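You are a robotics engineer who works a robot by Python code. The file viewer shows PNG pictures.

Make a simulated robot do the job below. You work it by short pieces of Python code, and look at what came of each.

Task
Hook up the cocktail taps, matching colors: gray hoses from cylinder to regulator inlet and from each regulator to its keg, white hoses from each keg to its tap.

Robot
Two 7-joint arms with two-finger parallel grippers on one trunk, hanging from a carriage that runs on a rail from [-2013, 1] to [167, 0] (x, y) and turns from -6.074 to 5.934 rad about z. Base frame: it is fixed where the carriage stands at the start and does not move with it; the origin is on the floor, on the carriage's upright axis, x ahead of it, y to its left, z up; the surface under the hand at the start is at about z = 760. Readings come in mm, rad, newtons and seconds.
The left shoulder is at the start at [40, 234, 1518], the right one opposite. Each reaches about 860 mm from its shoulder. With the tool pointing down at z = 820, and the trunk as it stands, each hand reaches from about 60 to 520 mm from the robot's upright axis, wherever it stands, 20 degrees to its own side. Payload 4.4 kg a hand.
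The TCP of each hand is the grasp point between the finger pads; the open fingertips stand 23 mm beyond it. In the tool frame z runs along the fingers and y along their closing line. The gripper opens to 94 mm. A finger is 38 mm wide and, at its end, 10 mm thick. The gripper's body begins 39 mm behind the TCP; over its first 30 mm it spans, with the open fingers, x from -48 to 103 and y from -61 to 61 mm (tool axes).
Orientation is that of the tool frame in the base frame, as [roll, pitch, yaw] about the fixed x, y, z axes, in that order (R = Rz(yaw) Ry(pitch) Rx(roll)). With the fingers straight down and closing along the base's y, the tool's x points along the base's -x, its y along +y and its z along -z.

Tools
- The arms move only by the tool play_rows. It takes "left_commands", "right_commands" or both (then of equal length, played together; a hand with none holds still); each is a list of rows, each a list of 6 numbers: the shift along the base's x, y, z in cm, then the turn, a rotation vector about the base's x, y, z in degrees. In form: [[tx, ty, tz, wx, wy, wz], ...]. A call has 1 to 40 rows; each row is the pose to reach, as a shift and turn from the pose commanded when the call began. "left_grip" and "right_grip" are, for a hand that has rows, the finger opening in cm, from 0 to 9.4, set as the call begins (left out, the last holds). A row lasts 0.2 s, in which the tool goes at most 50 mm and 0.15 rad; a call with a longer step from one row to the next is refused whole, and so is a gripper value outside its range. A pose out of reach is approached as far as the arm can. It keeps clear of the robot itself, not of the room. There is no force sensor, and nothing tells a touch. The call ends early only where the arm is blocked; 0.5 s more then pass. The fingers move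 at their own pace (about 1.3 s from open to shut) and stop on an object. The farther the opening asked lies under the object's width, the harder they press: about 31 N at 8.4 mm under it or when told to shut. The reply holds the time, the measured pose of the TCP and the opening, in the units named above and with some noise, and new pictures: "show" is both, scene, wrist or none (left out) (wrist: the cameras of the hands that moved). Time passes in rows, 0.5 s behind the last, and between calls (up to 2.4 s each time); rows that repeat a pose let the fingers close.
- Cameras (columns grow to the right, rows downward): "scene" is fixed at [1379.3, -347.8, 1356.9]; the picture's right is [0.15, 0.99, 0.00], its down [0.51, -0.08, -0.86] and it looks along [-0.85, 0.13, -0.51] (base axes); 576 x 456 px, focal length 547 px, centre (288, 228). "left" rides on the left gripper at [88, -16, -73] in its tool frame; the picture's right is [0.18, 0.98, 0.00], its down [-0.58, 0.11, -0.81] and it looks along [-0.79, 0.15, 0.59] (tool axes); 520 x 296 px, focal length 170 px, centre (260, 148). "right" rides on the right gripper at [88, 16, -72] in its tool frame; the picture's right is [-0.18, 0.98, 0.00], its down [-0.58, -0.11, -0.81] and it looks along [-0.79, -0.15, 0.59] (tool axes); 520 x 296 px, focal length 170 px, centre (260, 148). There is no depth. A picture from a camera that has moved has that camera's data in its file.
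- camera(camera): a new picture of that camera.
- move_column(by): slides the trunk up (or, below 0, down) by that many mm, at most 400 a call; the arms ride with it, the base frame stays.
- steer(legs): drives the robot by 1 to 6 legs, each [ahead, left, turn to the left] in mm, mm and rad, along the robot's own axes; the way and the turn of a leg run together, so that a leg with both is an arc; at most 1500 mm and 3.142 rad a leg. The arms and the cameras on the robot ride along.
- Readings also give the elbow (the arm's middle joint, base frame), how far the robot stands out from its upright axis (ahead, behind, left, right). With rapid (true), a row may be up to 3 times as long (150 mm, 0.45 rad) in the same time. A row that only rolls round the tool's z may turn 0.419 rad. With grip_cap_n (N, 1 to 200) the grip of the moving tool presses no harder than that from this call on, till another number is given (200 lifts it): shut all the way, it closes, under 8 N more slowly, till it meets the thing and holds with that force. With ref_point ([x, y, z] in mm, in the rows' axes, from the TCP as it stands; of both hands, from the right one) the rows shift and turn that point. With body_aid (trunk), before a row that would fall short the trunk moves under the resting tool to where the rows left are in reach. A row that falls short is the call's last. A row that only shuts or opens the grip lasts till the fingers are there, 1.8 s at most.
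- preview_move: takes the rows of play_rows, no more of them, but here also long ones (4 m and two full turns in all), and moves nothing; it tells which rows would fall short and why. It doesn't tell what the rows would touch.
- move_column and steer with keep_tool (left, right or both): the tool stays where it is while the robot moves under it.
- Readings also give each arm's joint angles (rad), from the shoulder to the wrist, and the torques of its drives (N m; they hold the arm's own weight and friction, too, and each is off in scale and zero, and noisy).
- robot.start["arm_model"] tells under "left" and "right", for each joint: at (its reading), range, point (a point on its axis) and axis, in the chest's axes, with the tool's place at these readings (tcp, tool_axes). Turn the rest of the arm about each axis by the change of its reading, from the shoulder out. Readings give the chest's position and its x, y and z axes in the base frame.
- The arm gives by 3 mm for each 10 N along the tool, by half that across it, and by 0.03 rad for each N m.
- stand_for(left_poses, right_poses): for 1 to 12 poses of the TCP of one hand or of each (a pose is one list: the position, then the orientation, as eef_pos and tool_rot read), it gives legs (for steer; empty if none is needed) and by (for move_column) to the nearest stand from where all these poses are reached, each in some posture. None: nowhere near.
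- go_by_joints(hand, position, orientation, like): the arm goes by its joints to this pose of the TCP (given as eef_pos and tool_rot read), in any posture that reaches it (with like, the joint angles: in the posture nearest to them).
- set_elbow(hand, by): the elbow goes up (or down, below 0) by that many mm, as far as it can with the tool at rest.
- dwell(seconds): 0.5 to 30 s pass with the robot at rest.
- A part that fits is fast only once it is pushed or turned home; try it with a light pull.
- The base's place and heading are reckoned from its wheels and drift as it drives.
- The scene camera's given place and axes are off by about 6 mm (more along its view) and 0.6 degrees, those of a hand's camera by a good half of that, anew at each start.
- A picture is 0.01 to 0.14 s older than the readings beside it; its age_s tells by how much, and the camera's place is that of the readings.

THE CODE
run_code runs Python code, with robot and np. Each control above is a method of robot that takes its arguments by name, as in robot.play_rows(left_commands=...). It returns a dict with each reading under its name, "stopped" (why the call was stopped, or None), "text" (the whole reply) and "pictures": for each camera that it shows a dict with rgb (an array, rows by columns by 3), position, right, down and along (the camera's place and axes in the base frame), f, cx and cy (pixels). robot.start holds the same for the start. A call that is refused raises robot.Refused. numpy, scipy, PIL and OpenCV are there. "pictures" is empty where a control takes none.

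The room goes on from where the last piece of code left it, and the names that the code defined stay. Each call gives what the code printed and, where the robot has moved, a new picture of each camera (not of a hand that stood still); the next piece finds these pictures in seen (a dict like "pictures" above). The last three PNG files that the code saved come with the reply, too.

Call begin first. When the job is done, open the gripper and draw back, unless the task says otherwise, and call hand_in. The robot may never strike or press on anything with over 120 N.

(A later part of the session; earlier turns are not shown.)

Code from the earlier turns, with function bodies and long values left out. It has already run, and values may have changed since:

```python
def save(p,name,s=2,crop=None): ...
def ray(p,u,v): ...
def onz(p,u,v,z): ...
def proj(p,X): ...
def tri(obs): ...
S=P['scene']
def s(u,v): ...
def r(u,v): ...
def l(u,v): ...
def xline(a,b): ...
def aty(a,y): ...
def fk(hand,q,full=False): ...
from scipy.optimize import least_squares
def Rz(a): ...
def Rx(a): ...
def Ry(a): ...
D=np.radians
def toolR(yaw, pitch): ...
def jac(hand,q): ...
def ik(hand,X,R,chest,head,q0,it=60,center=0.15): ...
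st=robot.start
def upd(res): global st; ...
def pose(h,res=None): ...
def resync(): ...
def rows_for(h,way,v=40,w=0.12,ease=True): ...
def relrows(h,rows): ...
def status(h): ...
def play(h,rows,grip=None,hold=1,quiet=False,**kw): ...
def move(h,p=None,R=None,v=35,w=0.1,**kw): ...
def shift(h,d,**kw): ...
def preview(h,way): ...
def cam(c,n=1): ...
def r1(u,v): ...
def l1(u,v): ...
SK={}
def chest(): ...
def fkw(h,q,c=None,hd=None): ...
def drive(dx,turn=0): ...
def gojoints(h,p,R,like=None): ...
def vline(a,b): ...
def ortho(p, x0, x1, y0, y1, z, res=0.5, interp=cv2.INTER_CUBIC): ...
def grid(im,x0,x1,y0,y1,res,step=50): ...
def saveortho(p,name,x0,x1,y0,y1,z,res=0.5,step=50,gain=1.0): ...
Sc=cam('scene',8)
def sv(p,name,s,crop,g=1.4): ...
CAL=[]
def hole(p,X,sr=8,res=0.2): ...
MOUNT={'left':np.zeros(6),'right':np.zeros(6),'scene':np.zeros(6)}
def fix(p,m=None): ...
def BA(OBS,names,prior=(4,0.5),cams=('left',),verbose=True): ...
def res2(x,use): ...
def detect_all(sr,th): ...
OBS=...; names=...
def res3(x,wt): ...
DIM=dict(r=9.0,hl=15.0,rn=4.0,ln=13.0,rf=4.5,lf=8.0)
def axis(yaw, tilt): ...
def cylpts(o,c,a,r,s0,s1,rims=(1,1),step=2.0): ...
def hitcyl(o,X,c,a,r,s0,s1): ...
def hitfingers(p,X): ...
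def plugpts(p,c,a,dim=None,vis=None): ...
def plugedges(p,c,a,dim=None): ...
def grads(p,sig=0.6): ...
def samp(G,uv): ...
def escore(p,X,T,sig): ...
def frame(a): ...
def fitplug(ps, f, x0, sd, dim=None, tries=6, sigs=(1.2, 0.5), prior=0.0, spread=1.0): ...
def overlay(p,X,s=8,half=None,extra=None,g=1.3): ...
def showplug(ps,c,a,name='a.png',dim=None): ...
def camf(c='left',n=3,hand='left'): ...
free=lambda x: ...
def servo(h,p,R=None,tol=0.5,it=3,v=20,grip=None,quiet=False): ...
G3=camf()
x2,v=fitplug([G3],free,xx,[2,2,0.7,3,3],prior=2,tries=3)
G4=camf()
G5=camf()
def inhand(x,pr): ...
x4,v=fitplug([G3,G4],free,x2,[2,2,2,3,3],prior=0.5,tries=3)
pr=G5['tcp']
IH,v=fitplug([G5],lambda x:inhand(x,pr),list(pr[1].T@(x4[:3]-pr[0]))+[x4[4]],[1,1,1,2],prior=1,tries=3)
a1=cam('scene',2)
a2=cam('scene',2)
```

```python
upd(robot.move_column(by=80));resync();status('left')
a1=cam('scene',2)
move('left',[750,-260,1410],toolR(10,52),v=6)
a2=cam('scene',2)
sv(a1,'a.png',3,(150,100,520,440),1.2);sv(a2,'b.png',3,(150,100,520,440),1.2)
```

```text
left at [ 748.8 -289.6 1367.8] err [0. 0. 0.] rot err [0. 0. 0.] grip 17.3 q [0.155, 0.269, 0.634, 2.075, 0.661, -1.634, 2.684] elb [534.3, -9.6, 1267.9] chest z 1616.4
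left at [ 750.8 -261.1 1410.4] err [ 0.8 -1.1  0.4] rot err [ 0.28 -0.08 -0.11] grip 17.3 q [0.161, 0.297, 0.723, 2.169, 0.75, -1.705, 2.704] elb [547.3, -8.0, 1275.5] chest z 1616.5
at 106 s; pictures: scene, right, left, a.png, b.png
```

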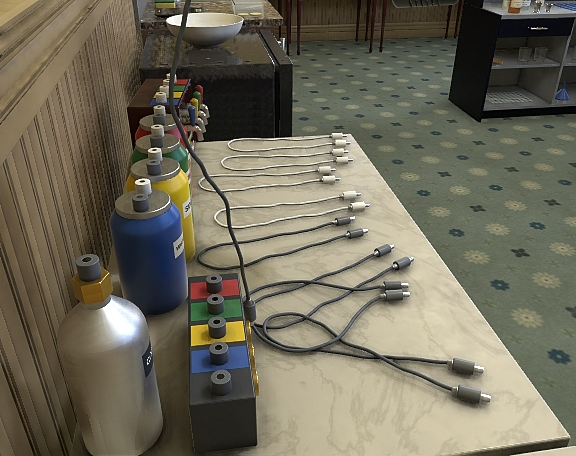

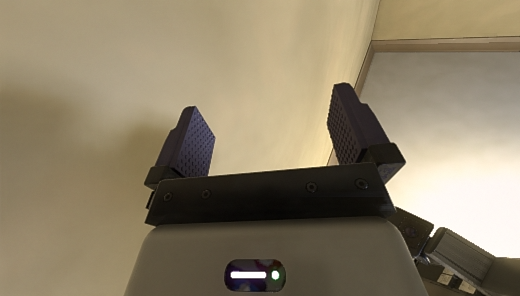

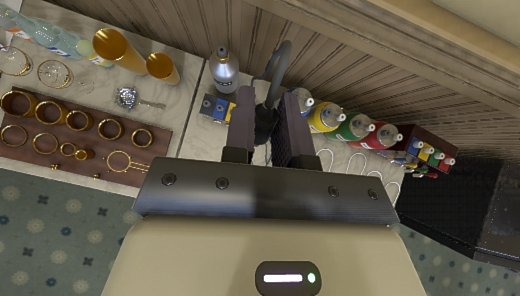

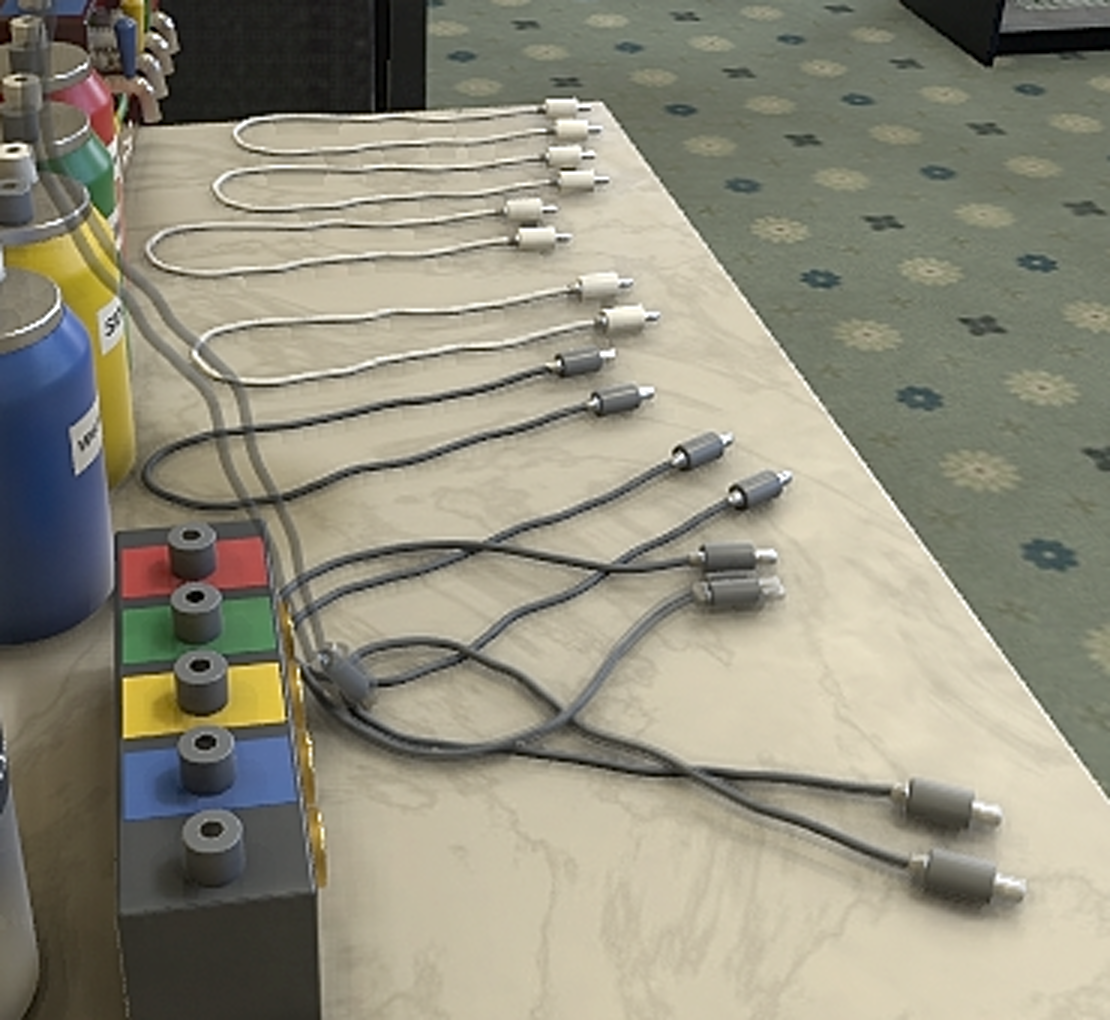

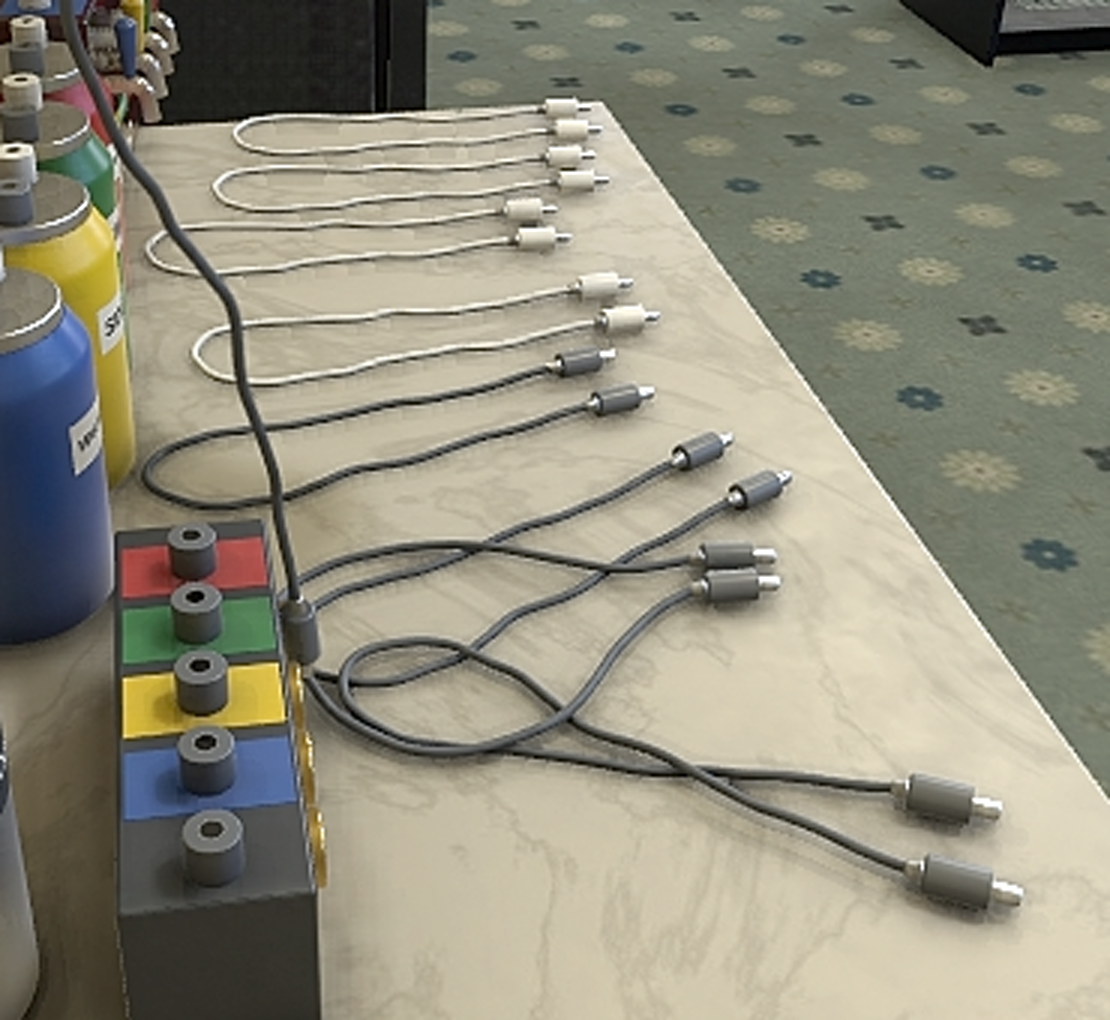

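```python
G6=camf()
save(np.hstack([G5['rgb'][70:170,220:320],G6['rgb'][70:170,220:320]]),'a.png',7)
c,hd=chest();q0=st['left_joint angles']
for X,R,cz in [([905,-100,1410],toolR(35,55),1616),([905,-250,1280],toolR(40,60),1500),([905,-380,1150],toolR(45,70),1380),([865,-472,1060],toolR(45,78),1350),([865,-472,1060],toolR(60,78),1350),([945,-198,785],toolR(0,0),1250),([905,-337,895],toolR(0,88),1250),([905,-337,895],toolR(20,88),1250)]:
    q,e,m,pts=ik('left',X,R,np.array([c[0],c[1],cz]),hd,q0);print(X,q,round(e,1),round(m,2),pts[3].round())
print(tri([(fix(CAL[7]),1142-520-0.0,125),(fix(CAL[9]),114,278-180)]))
print(tri([(fix(CAL[2]),(160/1.5),(300-300)/1.5+8),(fix(CAL[3]),(1003-780)/1.5,(352-300)/1.5)]))
```

```text
[905, -100, 1410] [ 0.52  0.29  1.35  1.96  0.42 -1.86  2.22] 0.0 0.15 [ 583.  -98. 1315.]
[905, -250, 1280] [ 1.11 -0.02  1.56  1.86 -0.1  -1.49  1.76] 0.0 0.38 [ 521. -282. 1333.]
[905, -380, 1150] [ 1.12 -0.16  1.51  1.61  0.02 -1.    1.81] 0.0 0.24 [ 472. -300. 1219.]
[865, -472, 1060] [ 0.93 -0.22  1.33  1.35  0.35 -0.6   1.76] 0.0 0.18 [ 440. -273. 1134.]
[865, -472, 1060] [ 1.05 -0.28  1.48  1.31  0.36 -0.3   1.62] 0.0 0.12 [ 424. -296. 1168.]
[945, -198, 785] [ 0.54  0.49  0.81  0.84 -0.09 -1.55  1.92] 0.0 0.46 [641. -83. 986.]
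[905, -337, 895] [ 0.4   0.39  0.86  0.97  1.49 -1.22  1.53] 0.0 0.79 [602. -62. 948.]
[905, -337, 895] [ 0.36  0.22  0.92  1.22  1.34 -0.89  1.65] 0.0 0.62 [543. -74. 919.]
(array([ 845.89, -349.29, 1191.19]), [array([-204.6, -501.8]), array([  737.5, -3775. ])])
(array([ 961.45, -310.69,  973.65]), [array([ 1.2, -0.5]), array([-0.7,  0.2])])
at 106 s; pictures: a.png
```

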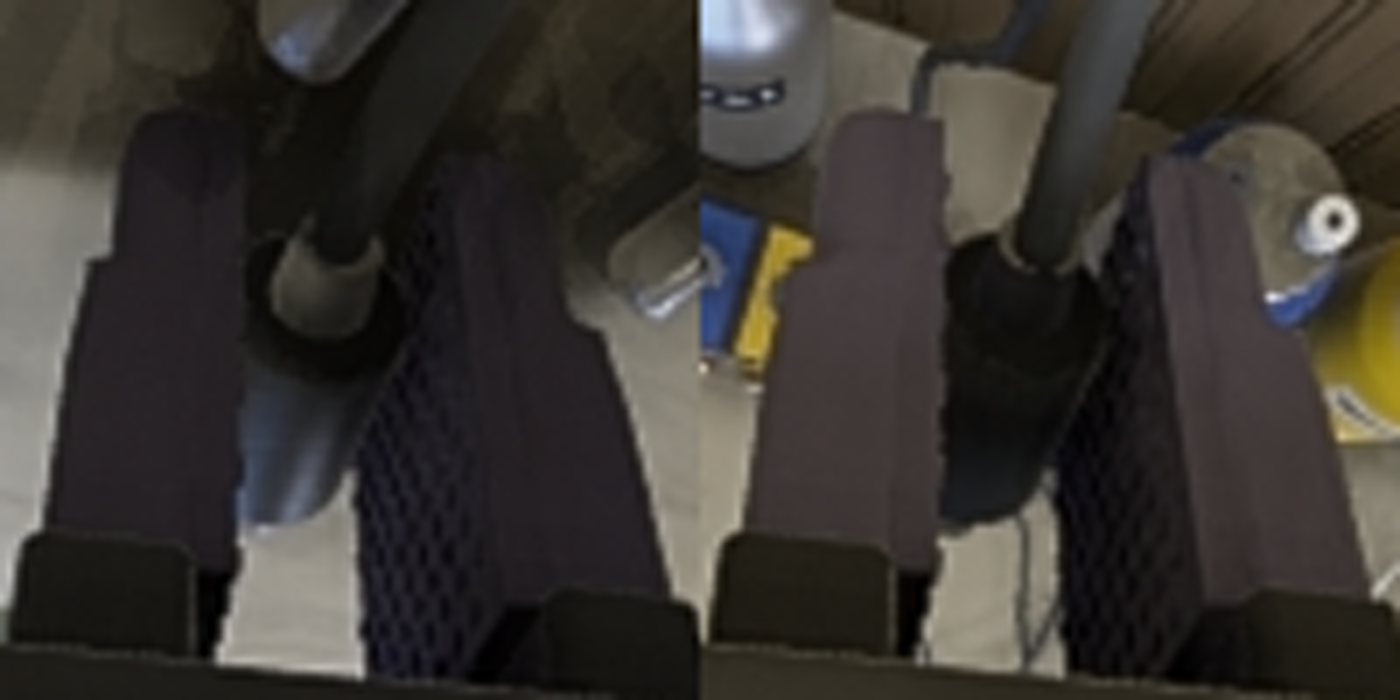

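```python
def look(name='a.png',crop=(150,100,576,456),s=2.6):
    p=cam('scene',1);sv(p,name,s,crop,1.2);return p
print('cup base',onz(G6,158,72,760))
move('left',[820,-180,1425],toolR(20,55),v=10,quiet=True)
move('left',[895,-130,1415],toolR(28,58),v=8,hold=8)
look();
```

```text
cup base [1146.7  -429.83  760.  ]
left at [ 894.5 -131.7 1415.2] err [-0.5 -1.7  0.2] rot err [ 0.24 -0.3  -0.18] grip 17.3 q [0.115, 0.417, 1.105, 1.943, 0.822, -1.571, 2.562] elb [585.1, 34.0, 1293.6] chest z 1618.7
at 114 s; pictures: scene, left, a.png
```

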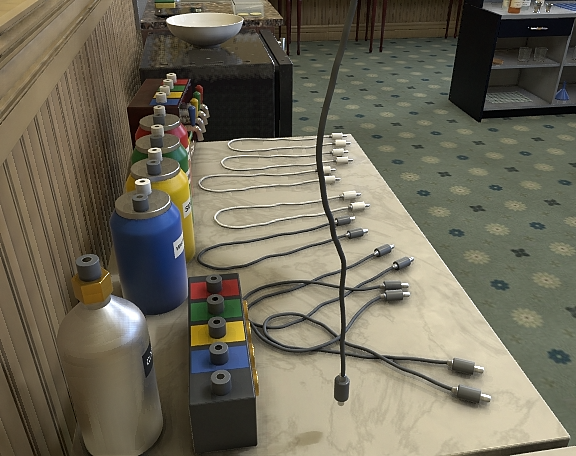

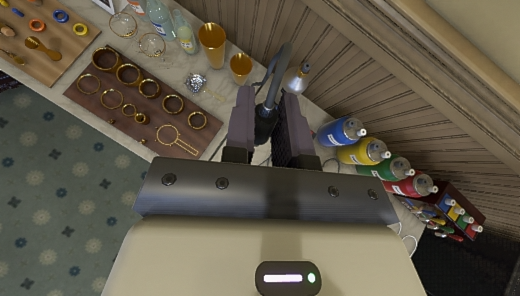

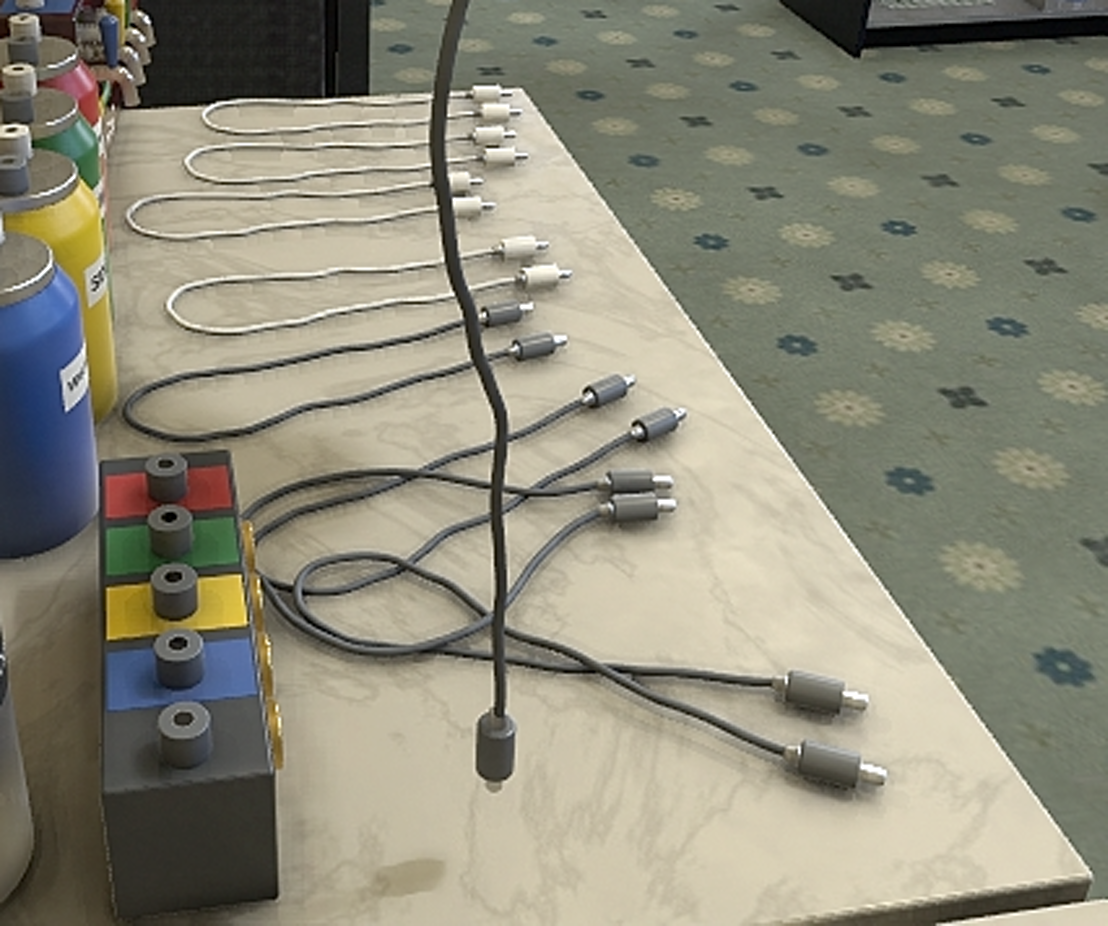

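```python
def atx(p,u,v,x):
    o,d=ray(p,u,v);return o+d*(x-o[0])/d[0]
print(atx(S,341,403,915),atx(S,341,403,930))
move('left',[900,-90,1410],toolR(30,58),v=5,hold=6,quiet=True)
move('left',[900,-90,1378],v=4,hold=3,quiet=True)
look('a.png')
move('left',[905,-190,1320],toolR(35,60),v=8)
look('b.png');
```

```text
[ 915.   -207.22  811.69] [ 930.   -211.76  829.3 ]
left at [ 905.5 -191.4 1322.3] err [ 0.5 -1.4  2.3] rot err [ 0.24 -0.13  0.31] grip 17.3 q [0.18, 0.243, 1.011, 1.785, 0.623, -1.255, 2.478] elb [534.4, -9.7, 1271.6] chest z 1618.9
at 124 s; pictures: scene, left, a.png, b.png
```

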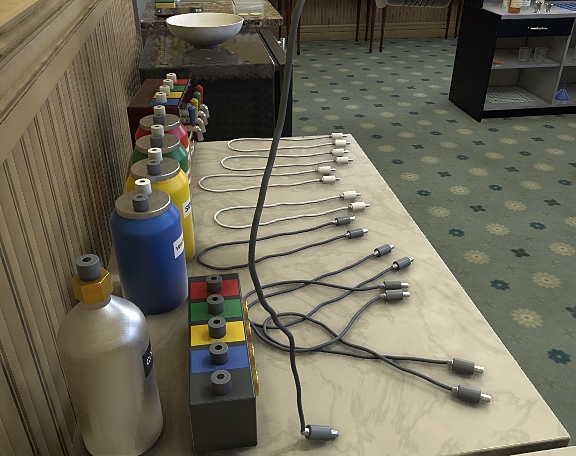

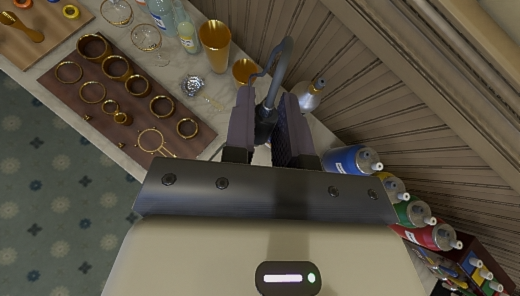

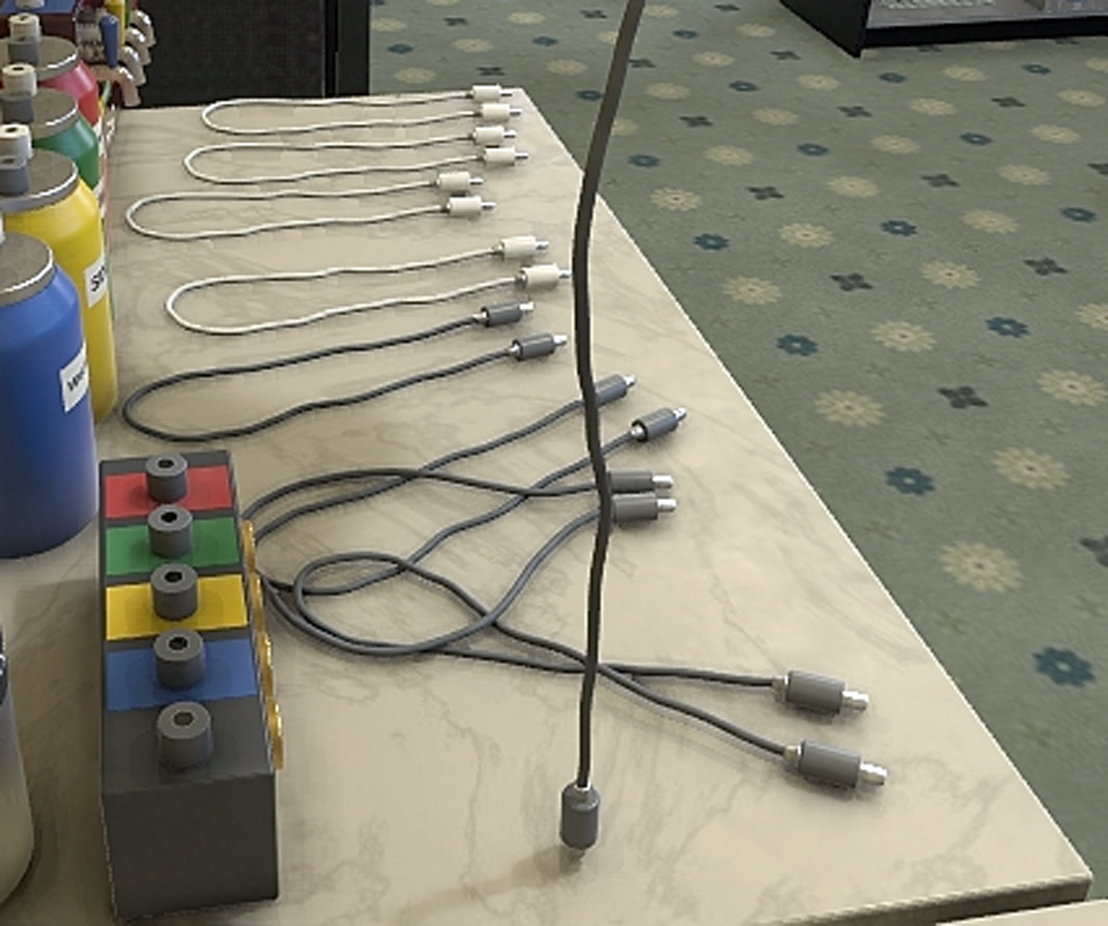

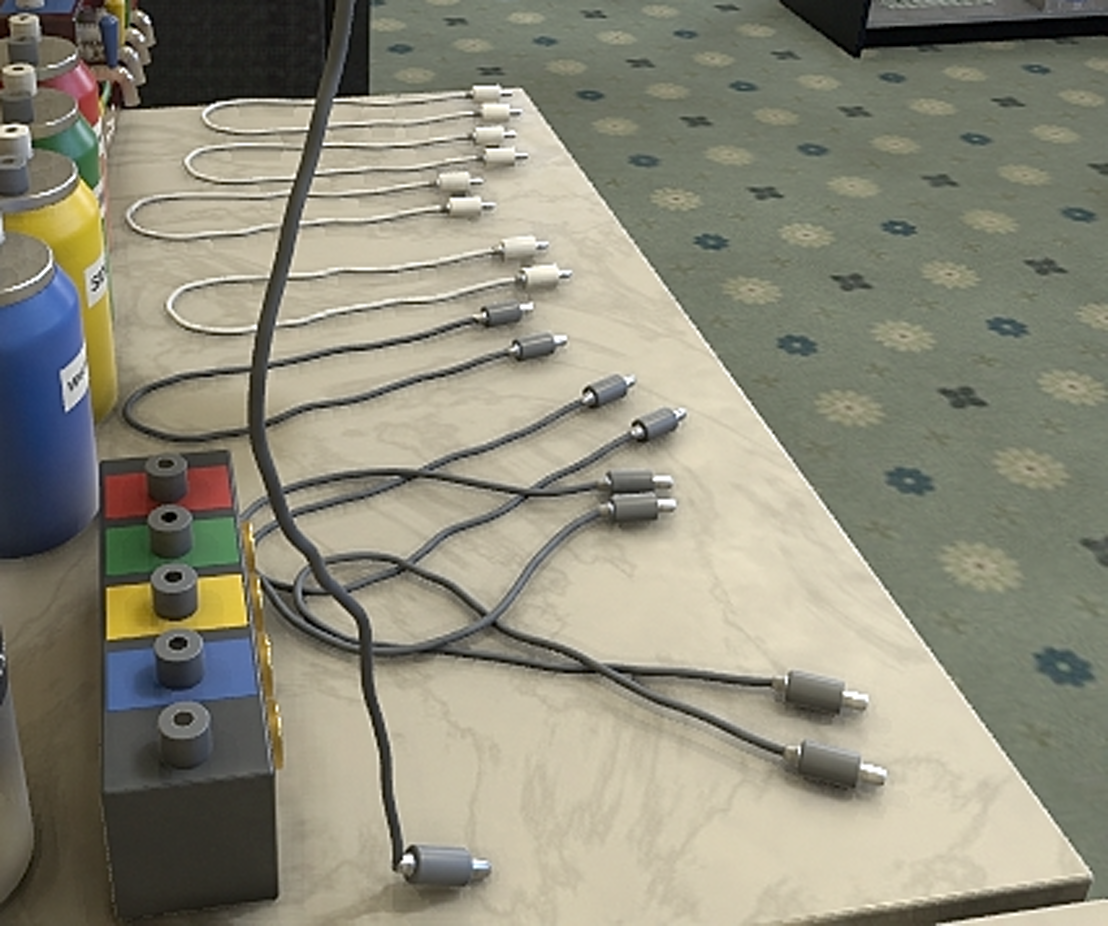

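```python
move('left',[905,-140,1395],toolR(30,58),v=8,quiet=True)
move('left',[918,-30,1400],toolR(30,58),v=6,hold=8,quiet=True)
move('left',[918,-30,1376],v=4,hold=2,quiet=True)
look('a.png')
move('left',[920,-75,1335],toolR(35,60),v=5,quiet=True)
move('left',[920,-150,1260],toolR(38,62),v=8)
look('b.png');
```

```text
left at [ 920.8 -151.1 1260.6] err [ 0.8 -1.1  0.6] rot err [ 0.37 -0.28  0.18] grip 17.3 q [0.169, 0.183, 1.15, 1.658, 0.705, -1.133, 2.265] elb [515.5, -9.3, 1259.7] chest z 1619.0
at 141 s; pictures: scene, left, a.png, b.png
```

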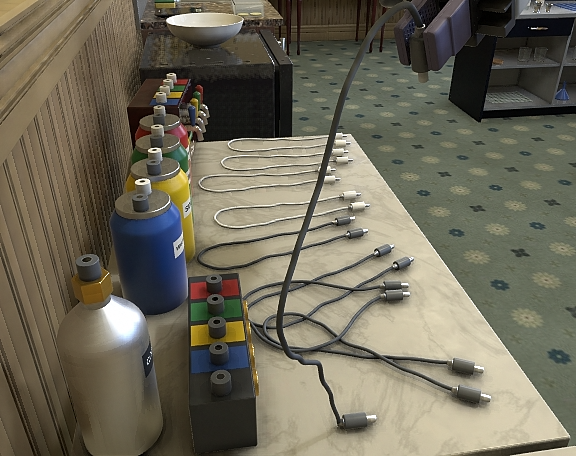

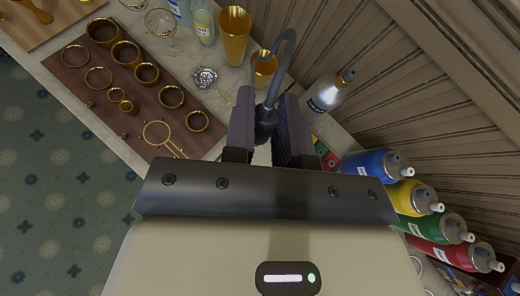

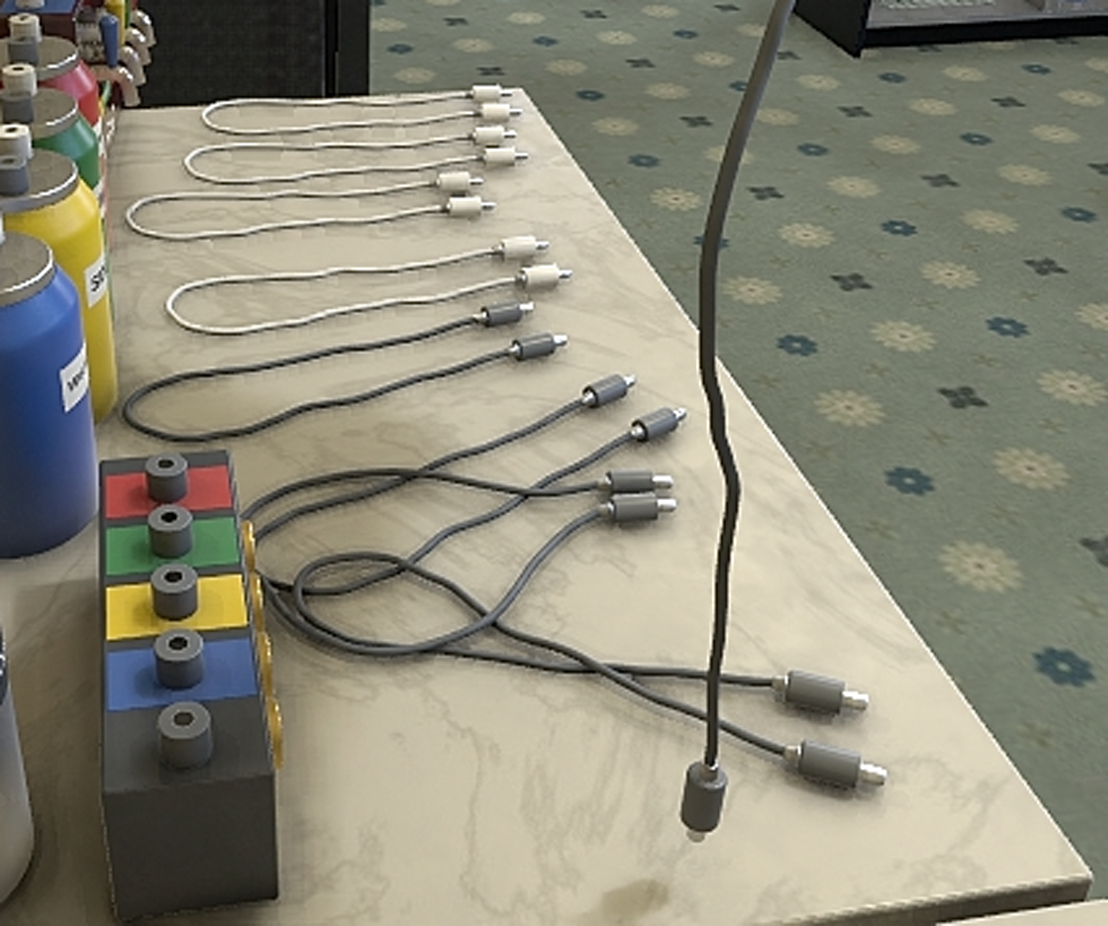

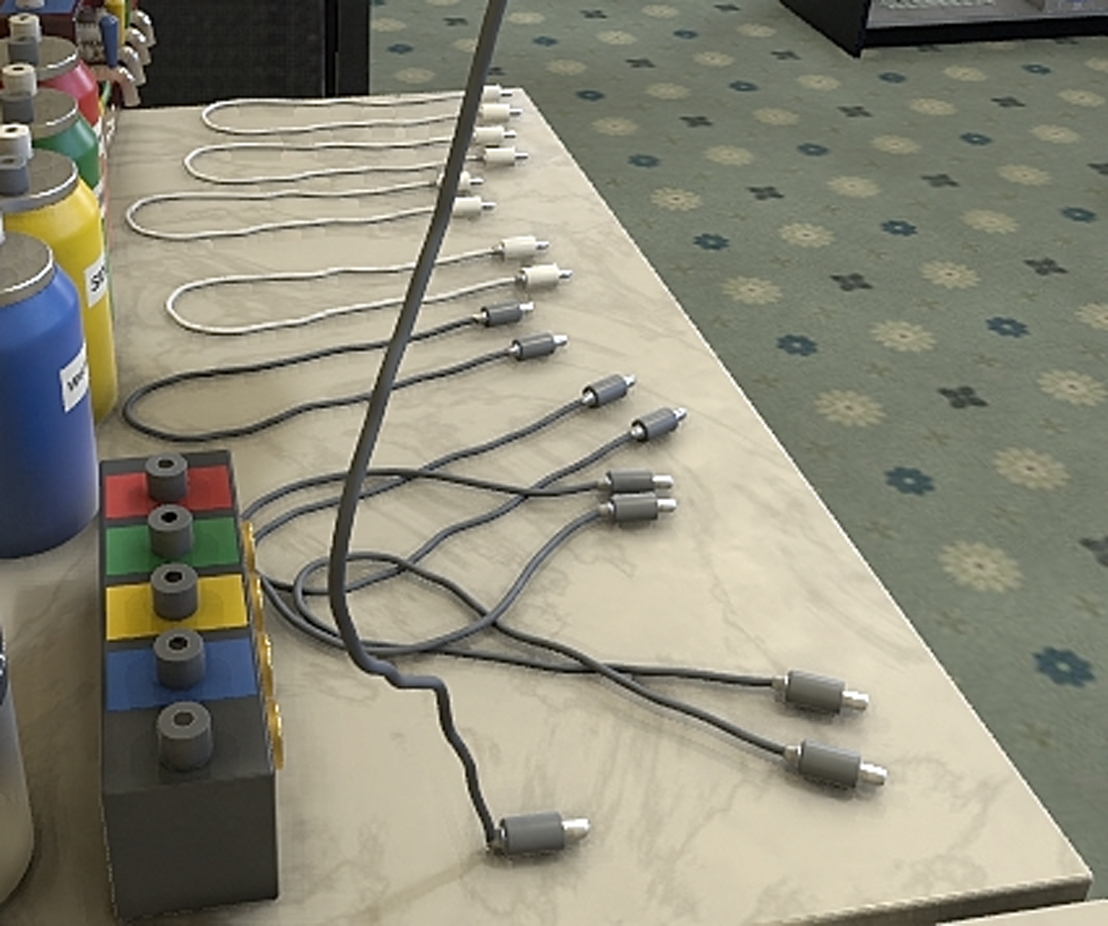

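```python
def column(by,keep=None):
    kw={'keep_tool':keep} if keep else {}
    upd(robot.move_column(by=by,**kw));resync();print('chest',st['chest position'])
move('left',[920,-220,1250],toolR(40,65),v=8,quiet=True)
column(-70)
move('left',[912,-290,1180],toolR(42,70),v=8)
look('a.png',(60,0,576,456),2.2)
column(-200,'left');status('left')
move('left',[900,-370,1130],toolR(45,76),v=8)
look('b.png',(20,0,576,456),2.2);
```

```text
chest [163.5, 0.3, 1549.1]
left at [ 911.2 -291.1 1181.1] err [-0.8 -1.1  1.1] rot err [ 0.16  0.05 -0.11] grip 17.3 q [0.379, 0.063, 1.023, 1.496, 0.565, -0.806, 2.222] elb [492.1, -100.1, 1208.1] chest z 1549.1
chest [164.7, 0.9, 1349.0]
left at [ 910.4 -291.5 1180.9] err [0. 0. 0.] rot err [0. 0. 0.] grip 17.3 q [0.588, 0.141, 0.949, 1.848, 0.276, -1.278, 2.512] elb [537.7, -157.3, 1054.3] chest z 1349.0
left at [ 899.3 -370.1 1128.6] err [-0.7 -0.1 -1.4] rot err [-0.02  0.13  0.06] grip 17.3 q [0.607, 0.002, 0.913, 1.669, 0.225, -0.885, 2.457] elb [489.8, -180.0, 1051.2] chest z 1349.0
at 154 s; pictures: scene, right, left, a.png, b.png
```

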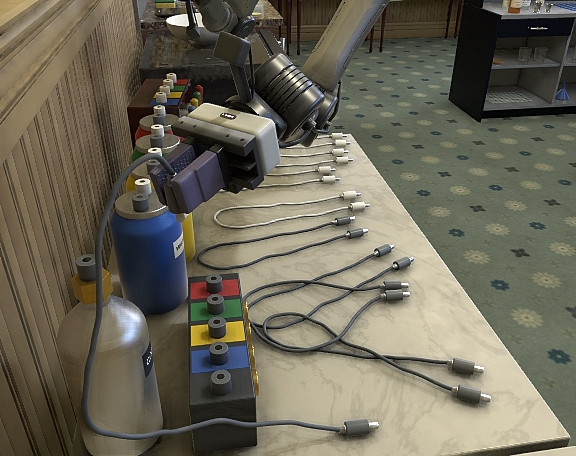

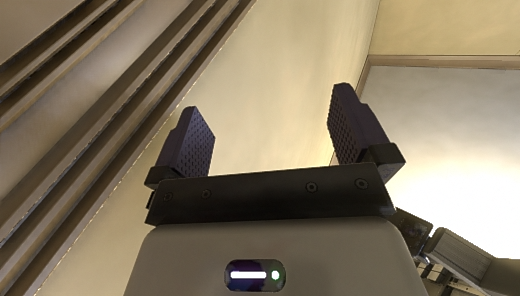

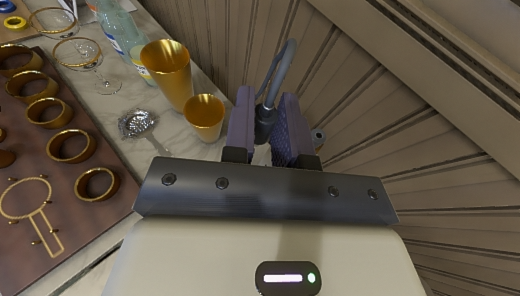

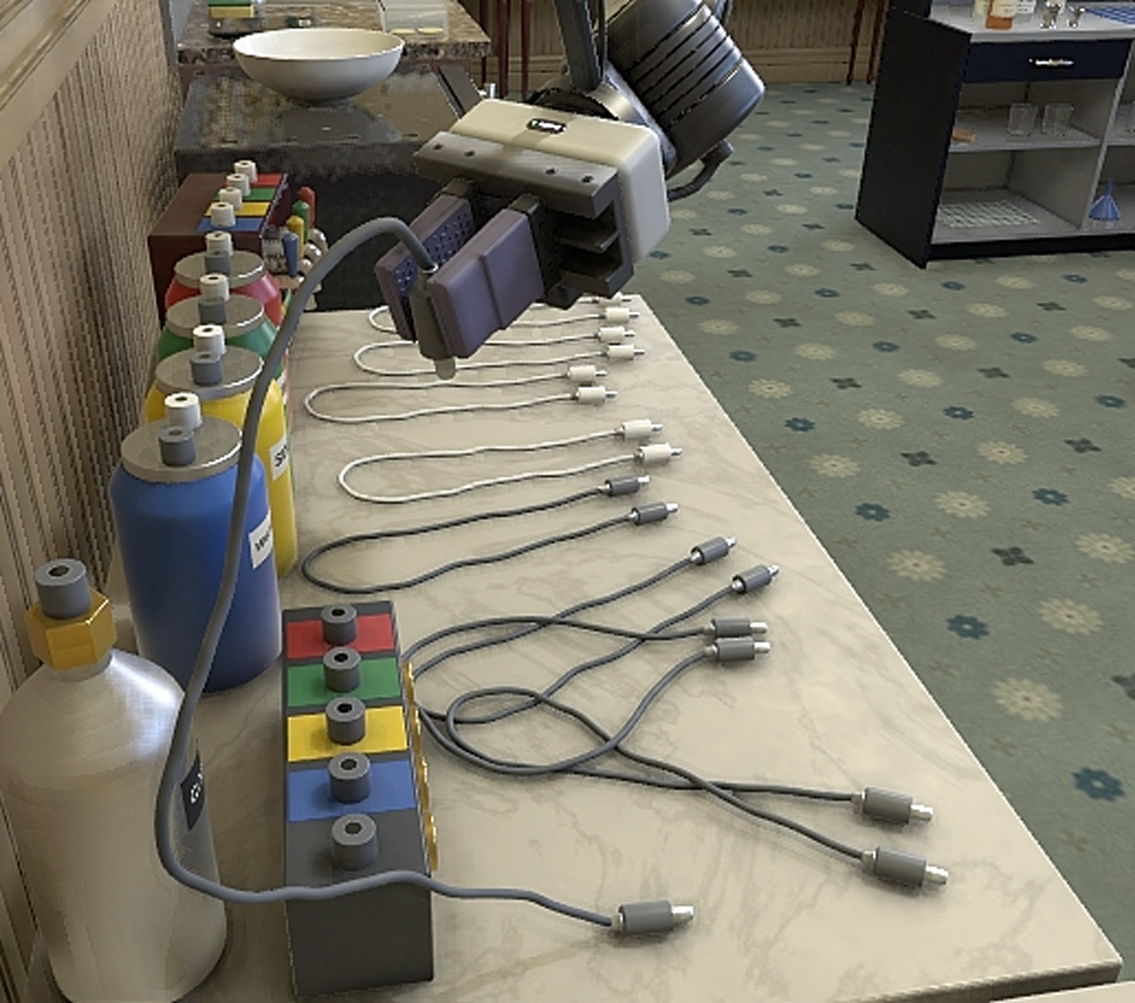

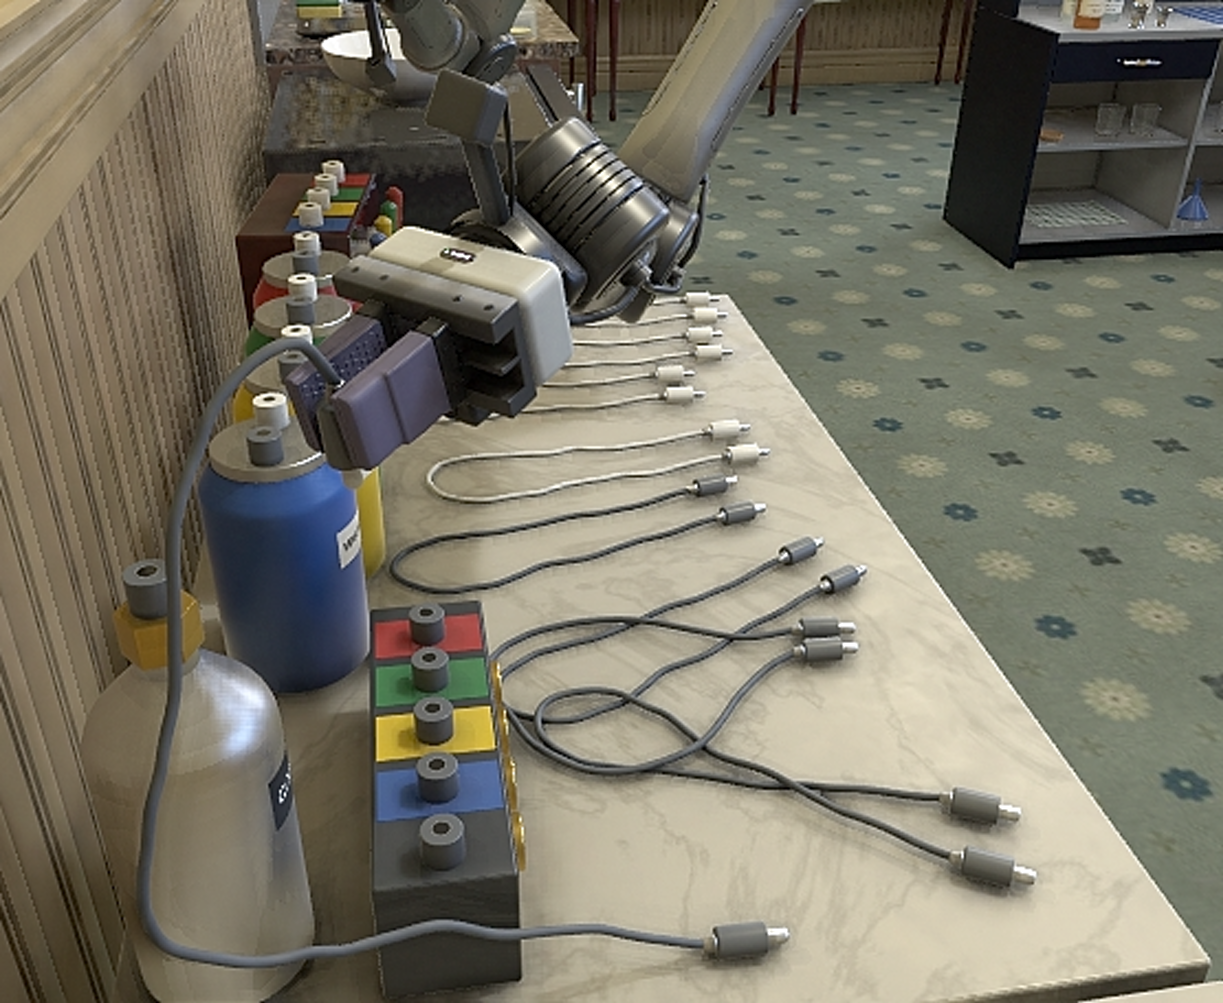

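```python
SO=[]
for n in ['rR','rG','rY','rB','rI','cyl','kBg','kBw','kYg','kYw']:
    uv0=np.array(dict(rR=(535,696),rG=(538,746),rY=(542,804),rB=(547,869),rI=(552,941),cyl=(217,649),kBg=(351,492),kBw=(357,454),kYg=(384,409),kYw=(386,376))[n])/2.5
    Y,uv,sc,im=hole(Sc,onz(Sc,*uv0,SK[n][2]),4);SO.append((n,uv,sc))
def fitscene(SO):
    f=lambda m:np.r_[np.concatenate([(proj(fix(Sc,m),SK[n])-uv)/0.4 for n,uv,sc in SO if sc>0.8]),m[:3]/8,m[3:]/0.8]
    so=least_squares(f,np.zeros(6));print(so.x,(so.fun[:-6]*0.4).reshape(-1,2).T);return so.x
print([(n,round(sc,2)) for n,uv,sc in SO]);MOUNT['scene']=fitscene(SO)
IH=np.array([-9.6,-1.3,13.2,12.5]);TIP=28.0
def tipof(pr=None):
    c_,a_=inhand(IH,pr or pose('left'));return c_+a_*TIP
def tcp_for(tip,R):
    c_,a_=inhand(IH,(np.zeros(3),R));return np.array(tip)-c_-a_*TIP
Ri=toolR(45,90-IH[3])
move('left',tcp_for(SK['cyl']+[-25,25,25],Ri),Ri,v=10,hold=3)
A1=camf();B1=camf('scene')
Y,uv,sc,im=hole(A1,SK['cyl'],6);print('socket by hand cam',Y,Y-SK['cyl'],sc)
showplug([A1,B1],*inhand(IH,pose('left')));sv(A1,'b.png',6,(190,30,350,180))
```

```text
[('rR', 0.96), ('rG', 0.96), ('rY', 0.95), ('rB', 0.93), ('rI', 0.95), ('cyl', 0.93), ('kBg', 0.93), ('kBw', 0.96), ('kYg', 0.53), ('kYw', 0.95)]
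[-3.33  7.92  0.63  0.4   0.69  0.34] [[-0.52  0.18 -0.2   0.04  0.32 -0.28  0.27  0.35 -0.12]
 [ 0.67  0.14  0.24 -0.11 -0.6   0.52 -0.85 -0.62  0.61]]
left at [ 840.3 -448.1 1091.2] err [ 0.71  0.47 -1.49] rot err [-0.11 -0.08  0.11] grip 17.3 q [0.63, -0.157, 0.862, 1.566, 0.119, -0.649, 2.454] elb [439.1, -206.4, 1057.1] chest z 1348.8
socket by hand cam [ 867.95 -482.89 1027.46] [-5.2 -2.6  0. ] 0.4239164888858795
at 157 s; pictures: scene, left, a.png, b.png
```

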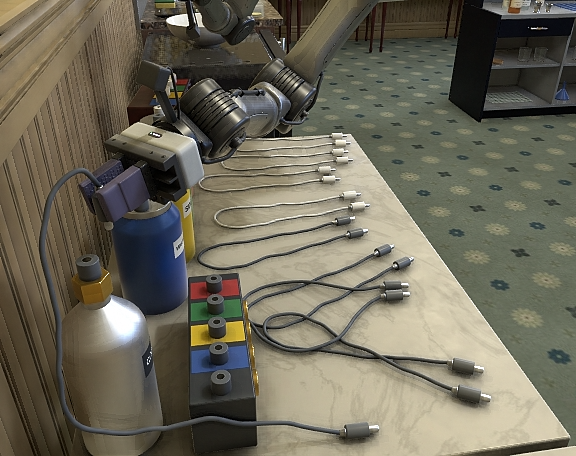

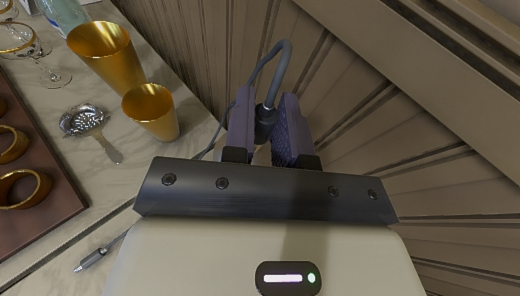

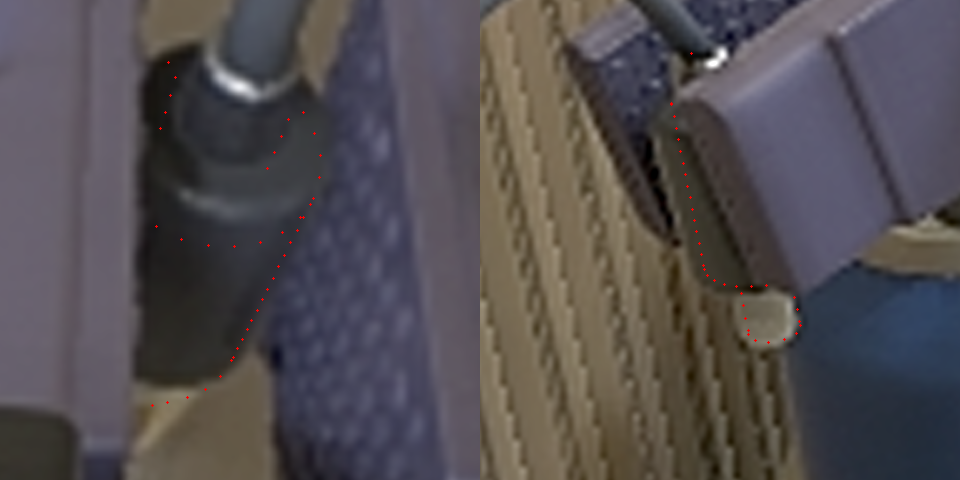

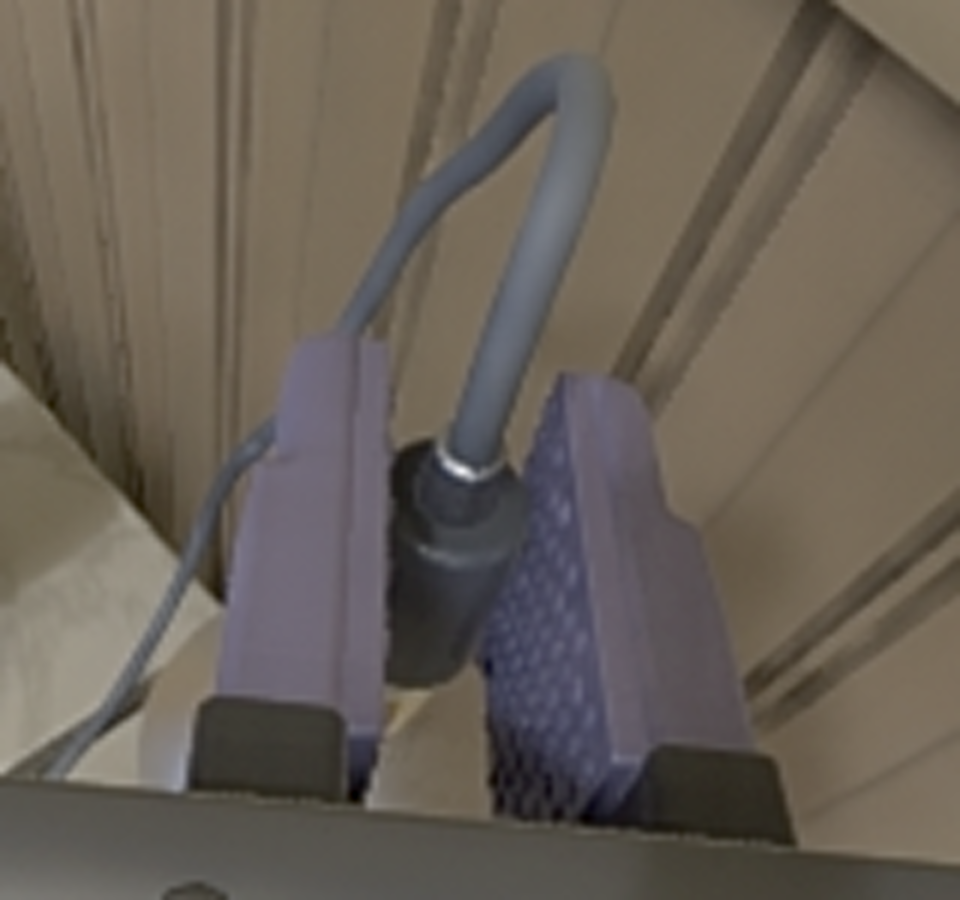

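```python
for p in [G3,G4,G5,G6,A1]+[fix(c_) for c_ in CAL[::4]]:
    pp,RR=p['tcp'];print(RR.T@(p['position']-pp),RR.T@p['along']*100,RR.T@p['right']*100)
def gam(im,g=1.8): return np.clip(255*(im/255.)**(1/g),0,255).astype(np.uint8)
save(np.hstack([gam(p['rgb'][80:160,235:305]) for p in (G5,G6,A1)]),'a.png',7)
```

```text
[ 81.61 -18.88 -72.2 ] [-79.25  15.21  59.06] [18.75 98.23 -0.13]
[ 80.87 -20.72 -75.59] [-79.22  15.23  59.09] [18.73 98.23 -0.22]
[ 80.87 -20.72 -75.69] [-79.22  15.22  59.1 ] [18.72 98.23 -0.21]
[ 81.47 -20.52 -73.82] [-79.19  14.98  59.2 ] [18.64 98.25  0.08]
[ 81.21 -18.44 -73.02] [-79.28  15.17  59.03] [18.7  98.24 -0.13]
[ 82.11 -18.36 -72.35] [-79.21  15.05  59.15] [18.59 98.26 -0.1 ]
[ 81.23 -20.69 -73.11] [-79.37  15.03  58.95] [18.73 98.23  0.16]
[ 81.88 -19.42 -72.96] [-79.22  15.1   59.13] [18.57 98.26 -0.23]
[ 82.63 -18.95 -73.18] [-79.16  15.14  59.2 ] [18.62 98.25 -0.23]
[ 80.2  -20.22 -72.7 ] [-79.14  15.06  59.25] [18.57 98.26 -0.18]
at 157 s; pictures: a.png
```

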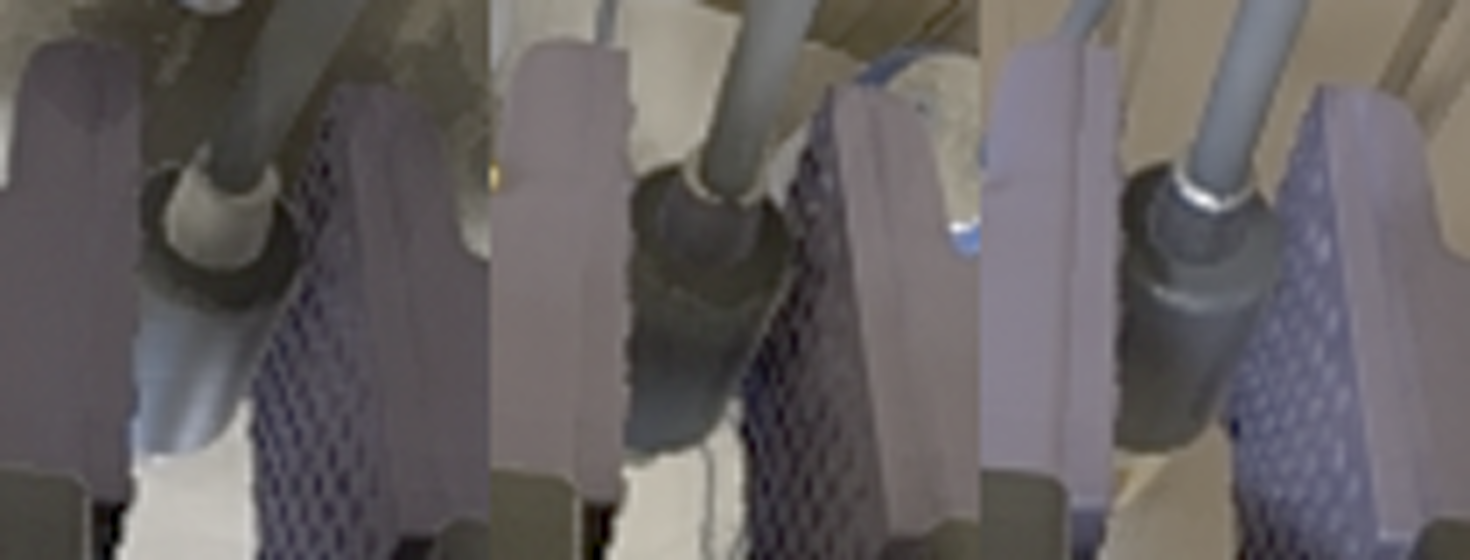

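```python
C0={'left':(np.array([88,-16,-73.]),np.array([[0.184,0.983,0],[-0.58,0.107,-0.807],[-0.7935,0.149,0.59]]).T),'right':(np.array([88,16,-72.]),np.array([[-0.184,0.983,0],[-0.58,-0.107,-0.807],[-0.7935,-0.149,0.59]]).T)}
for h in C0:
    U,_,Vt=np.linalg.svd(C0[h][1]);C0[h]=(C0[h][0],U@Vt)
def bytcp(p):
    p=p.get('raw',p);q={k:v for k,v in p.items() if not isinstance(k,tuple)};pp,RR=p['tcp'];t,C=C0[p['name']]
    q['position']=pp+RR@t;q['right'],q['down'],q['along']=(RR@C).T;return q
OBS2=[(bytcp(p),n,uv) for p,n,uv in OBS]
x_,e_=BA(OBS2,names,prior=(8,1))
```

```text
rms px 0.44444419721881495 max 1.4177151287042022
left [-3.89  2.11  1.27 -0.31  0.08 -0.19] sd [0.61 0.64 0.47 0.14 0.1  0.06]
rR [ 706.57 -348.58  871.03] sd [0.5  0.43 0.61]
rG [ 756.61 -349.12  870.8 ] sd [0.5  0.47 0.76]
rY [ 806.45 -349.24  870.99] sd [0.49 0.43 0.63]
rB [ 856.36 -349.27  872.  ] sd [0.5  0.45 0.56]
rI [ 905.87 -349.54  872.11] sd [0.57 0.41 0.67]
cyl [ 873.25 -480.69 1030.51] sd [0.51 0.52 0.64]
kBg [ 616.67 -449.84  971.34] sd [0.53 0.53 0.64]
kBw [ 562.65 -448.85  971.32] sd [0.51 0.57 0.78]
kYg [ 487.5  -436.27  970.26] sd [0.61 0.77 0.93]
kYw [ 433.93 -435.97  971.36] sd [0.78 0.76 1.3 ]
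kGg [ 366.52 -435.49  971.89] sd [0.94 0.66 0.95]
at 157 s; pictures: none, as the robot has not moved
```

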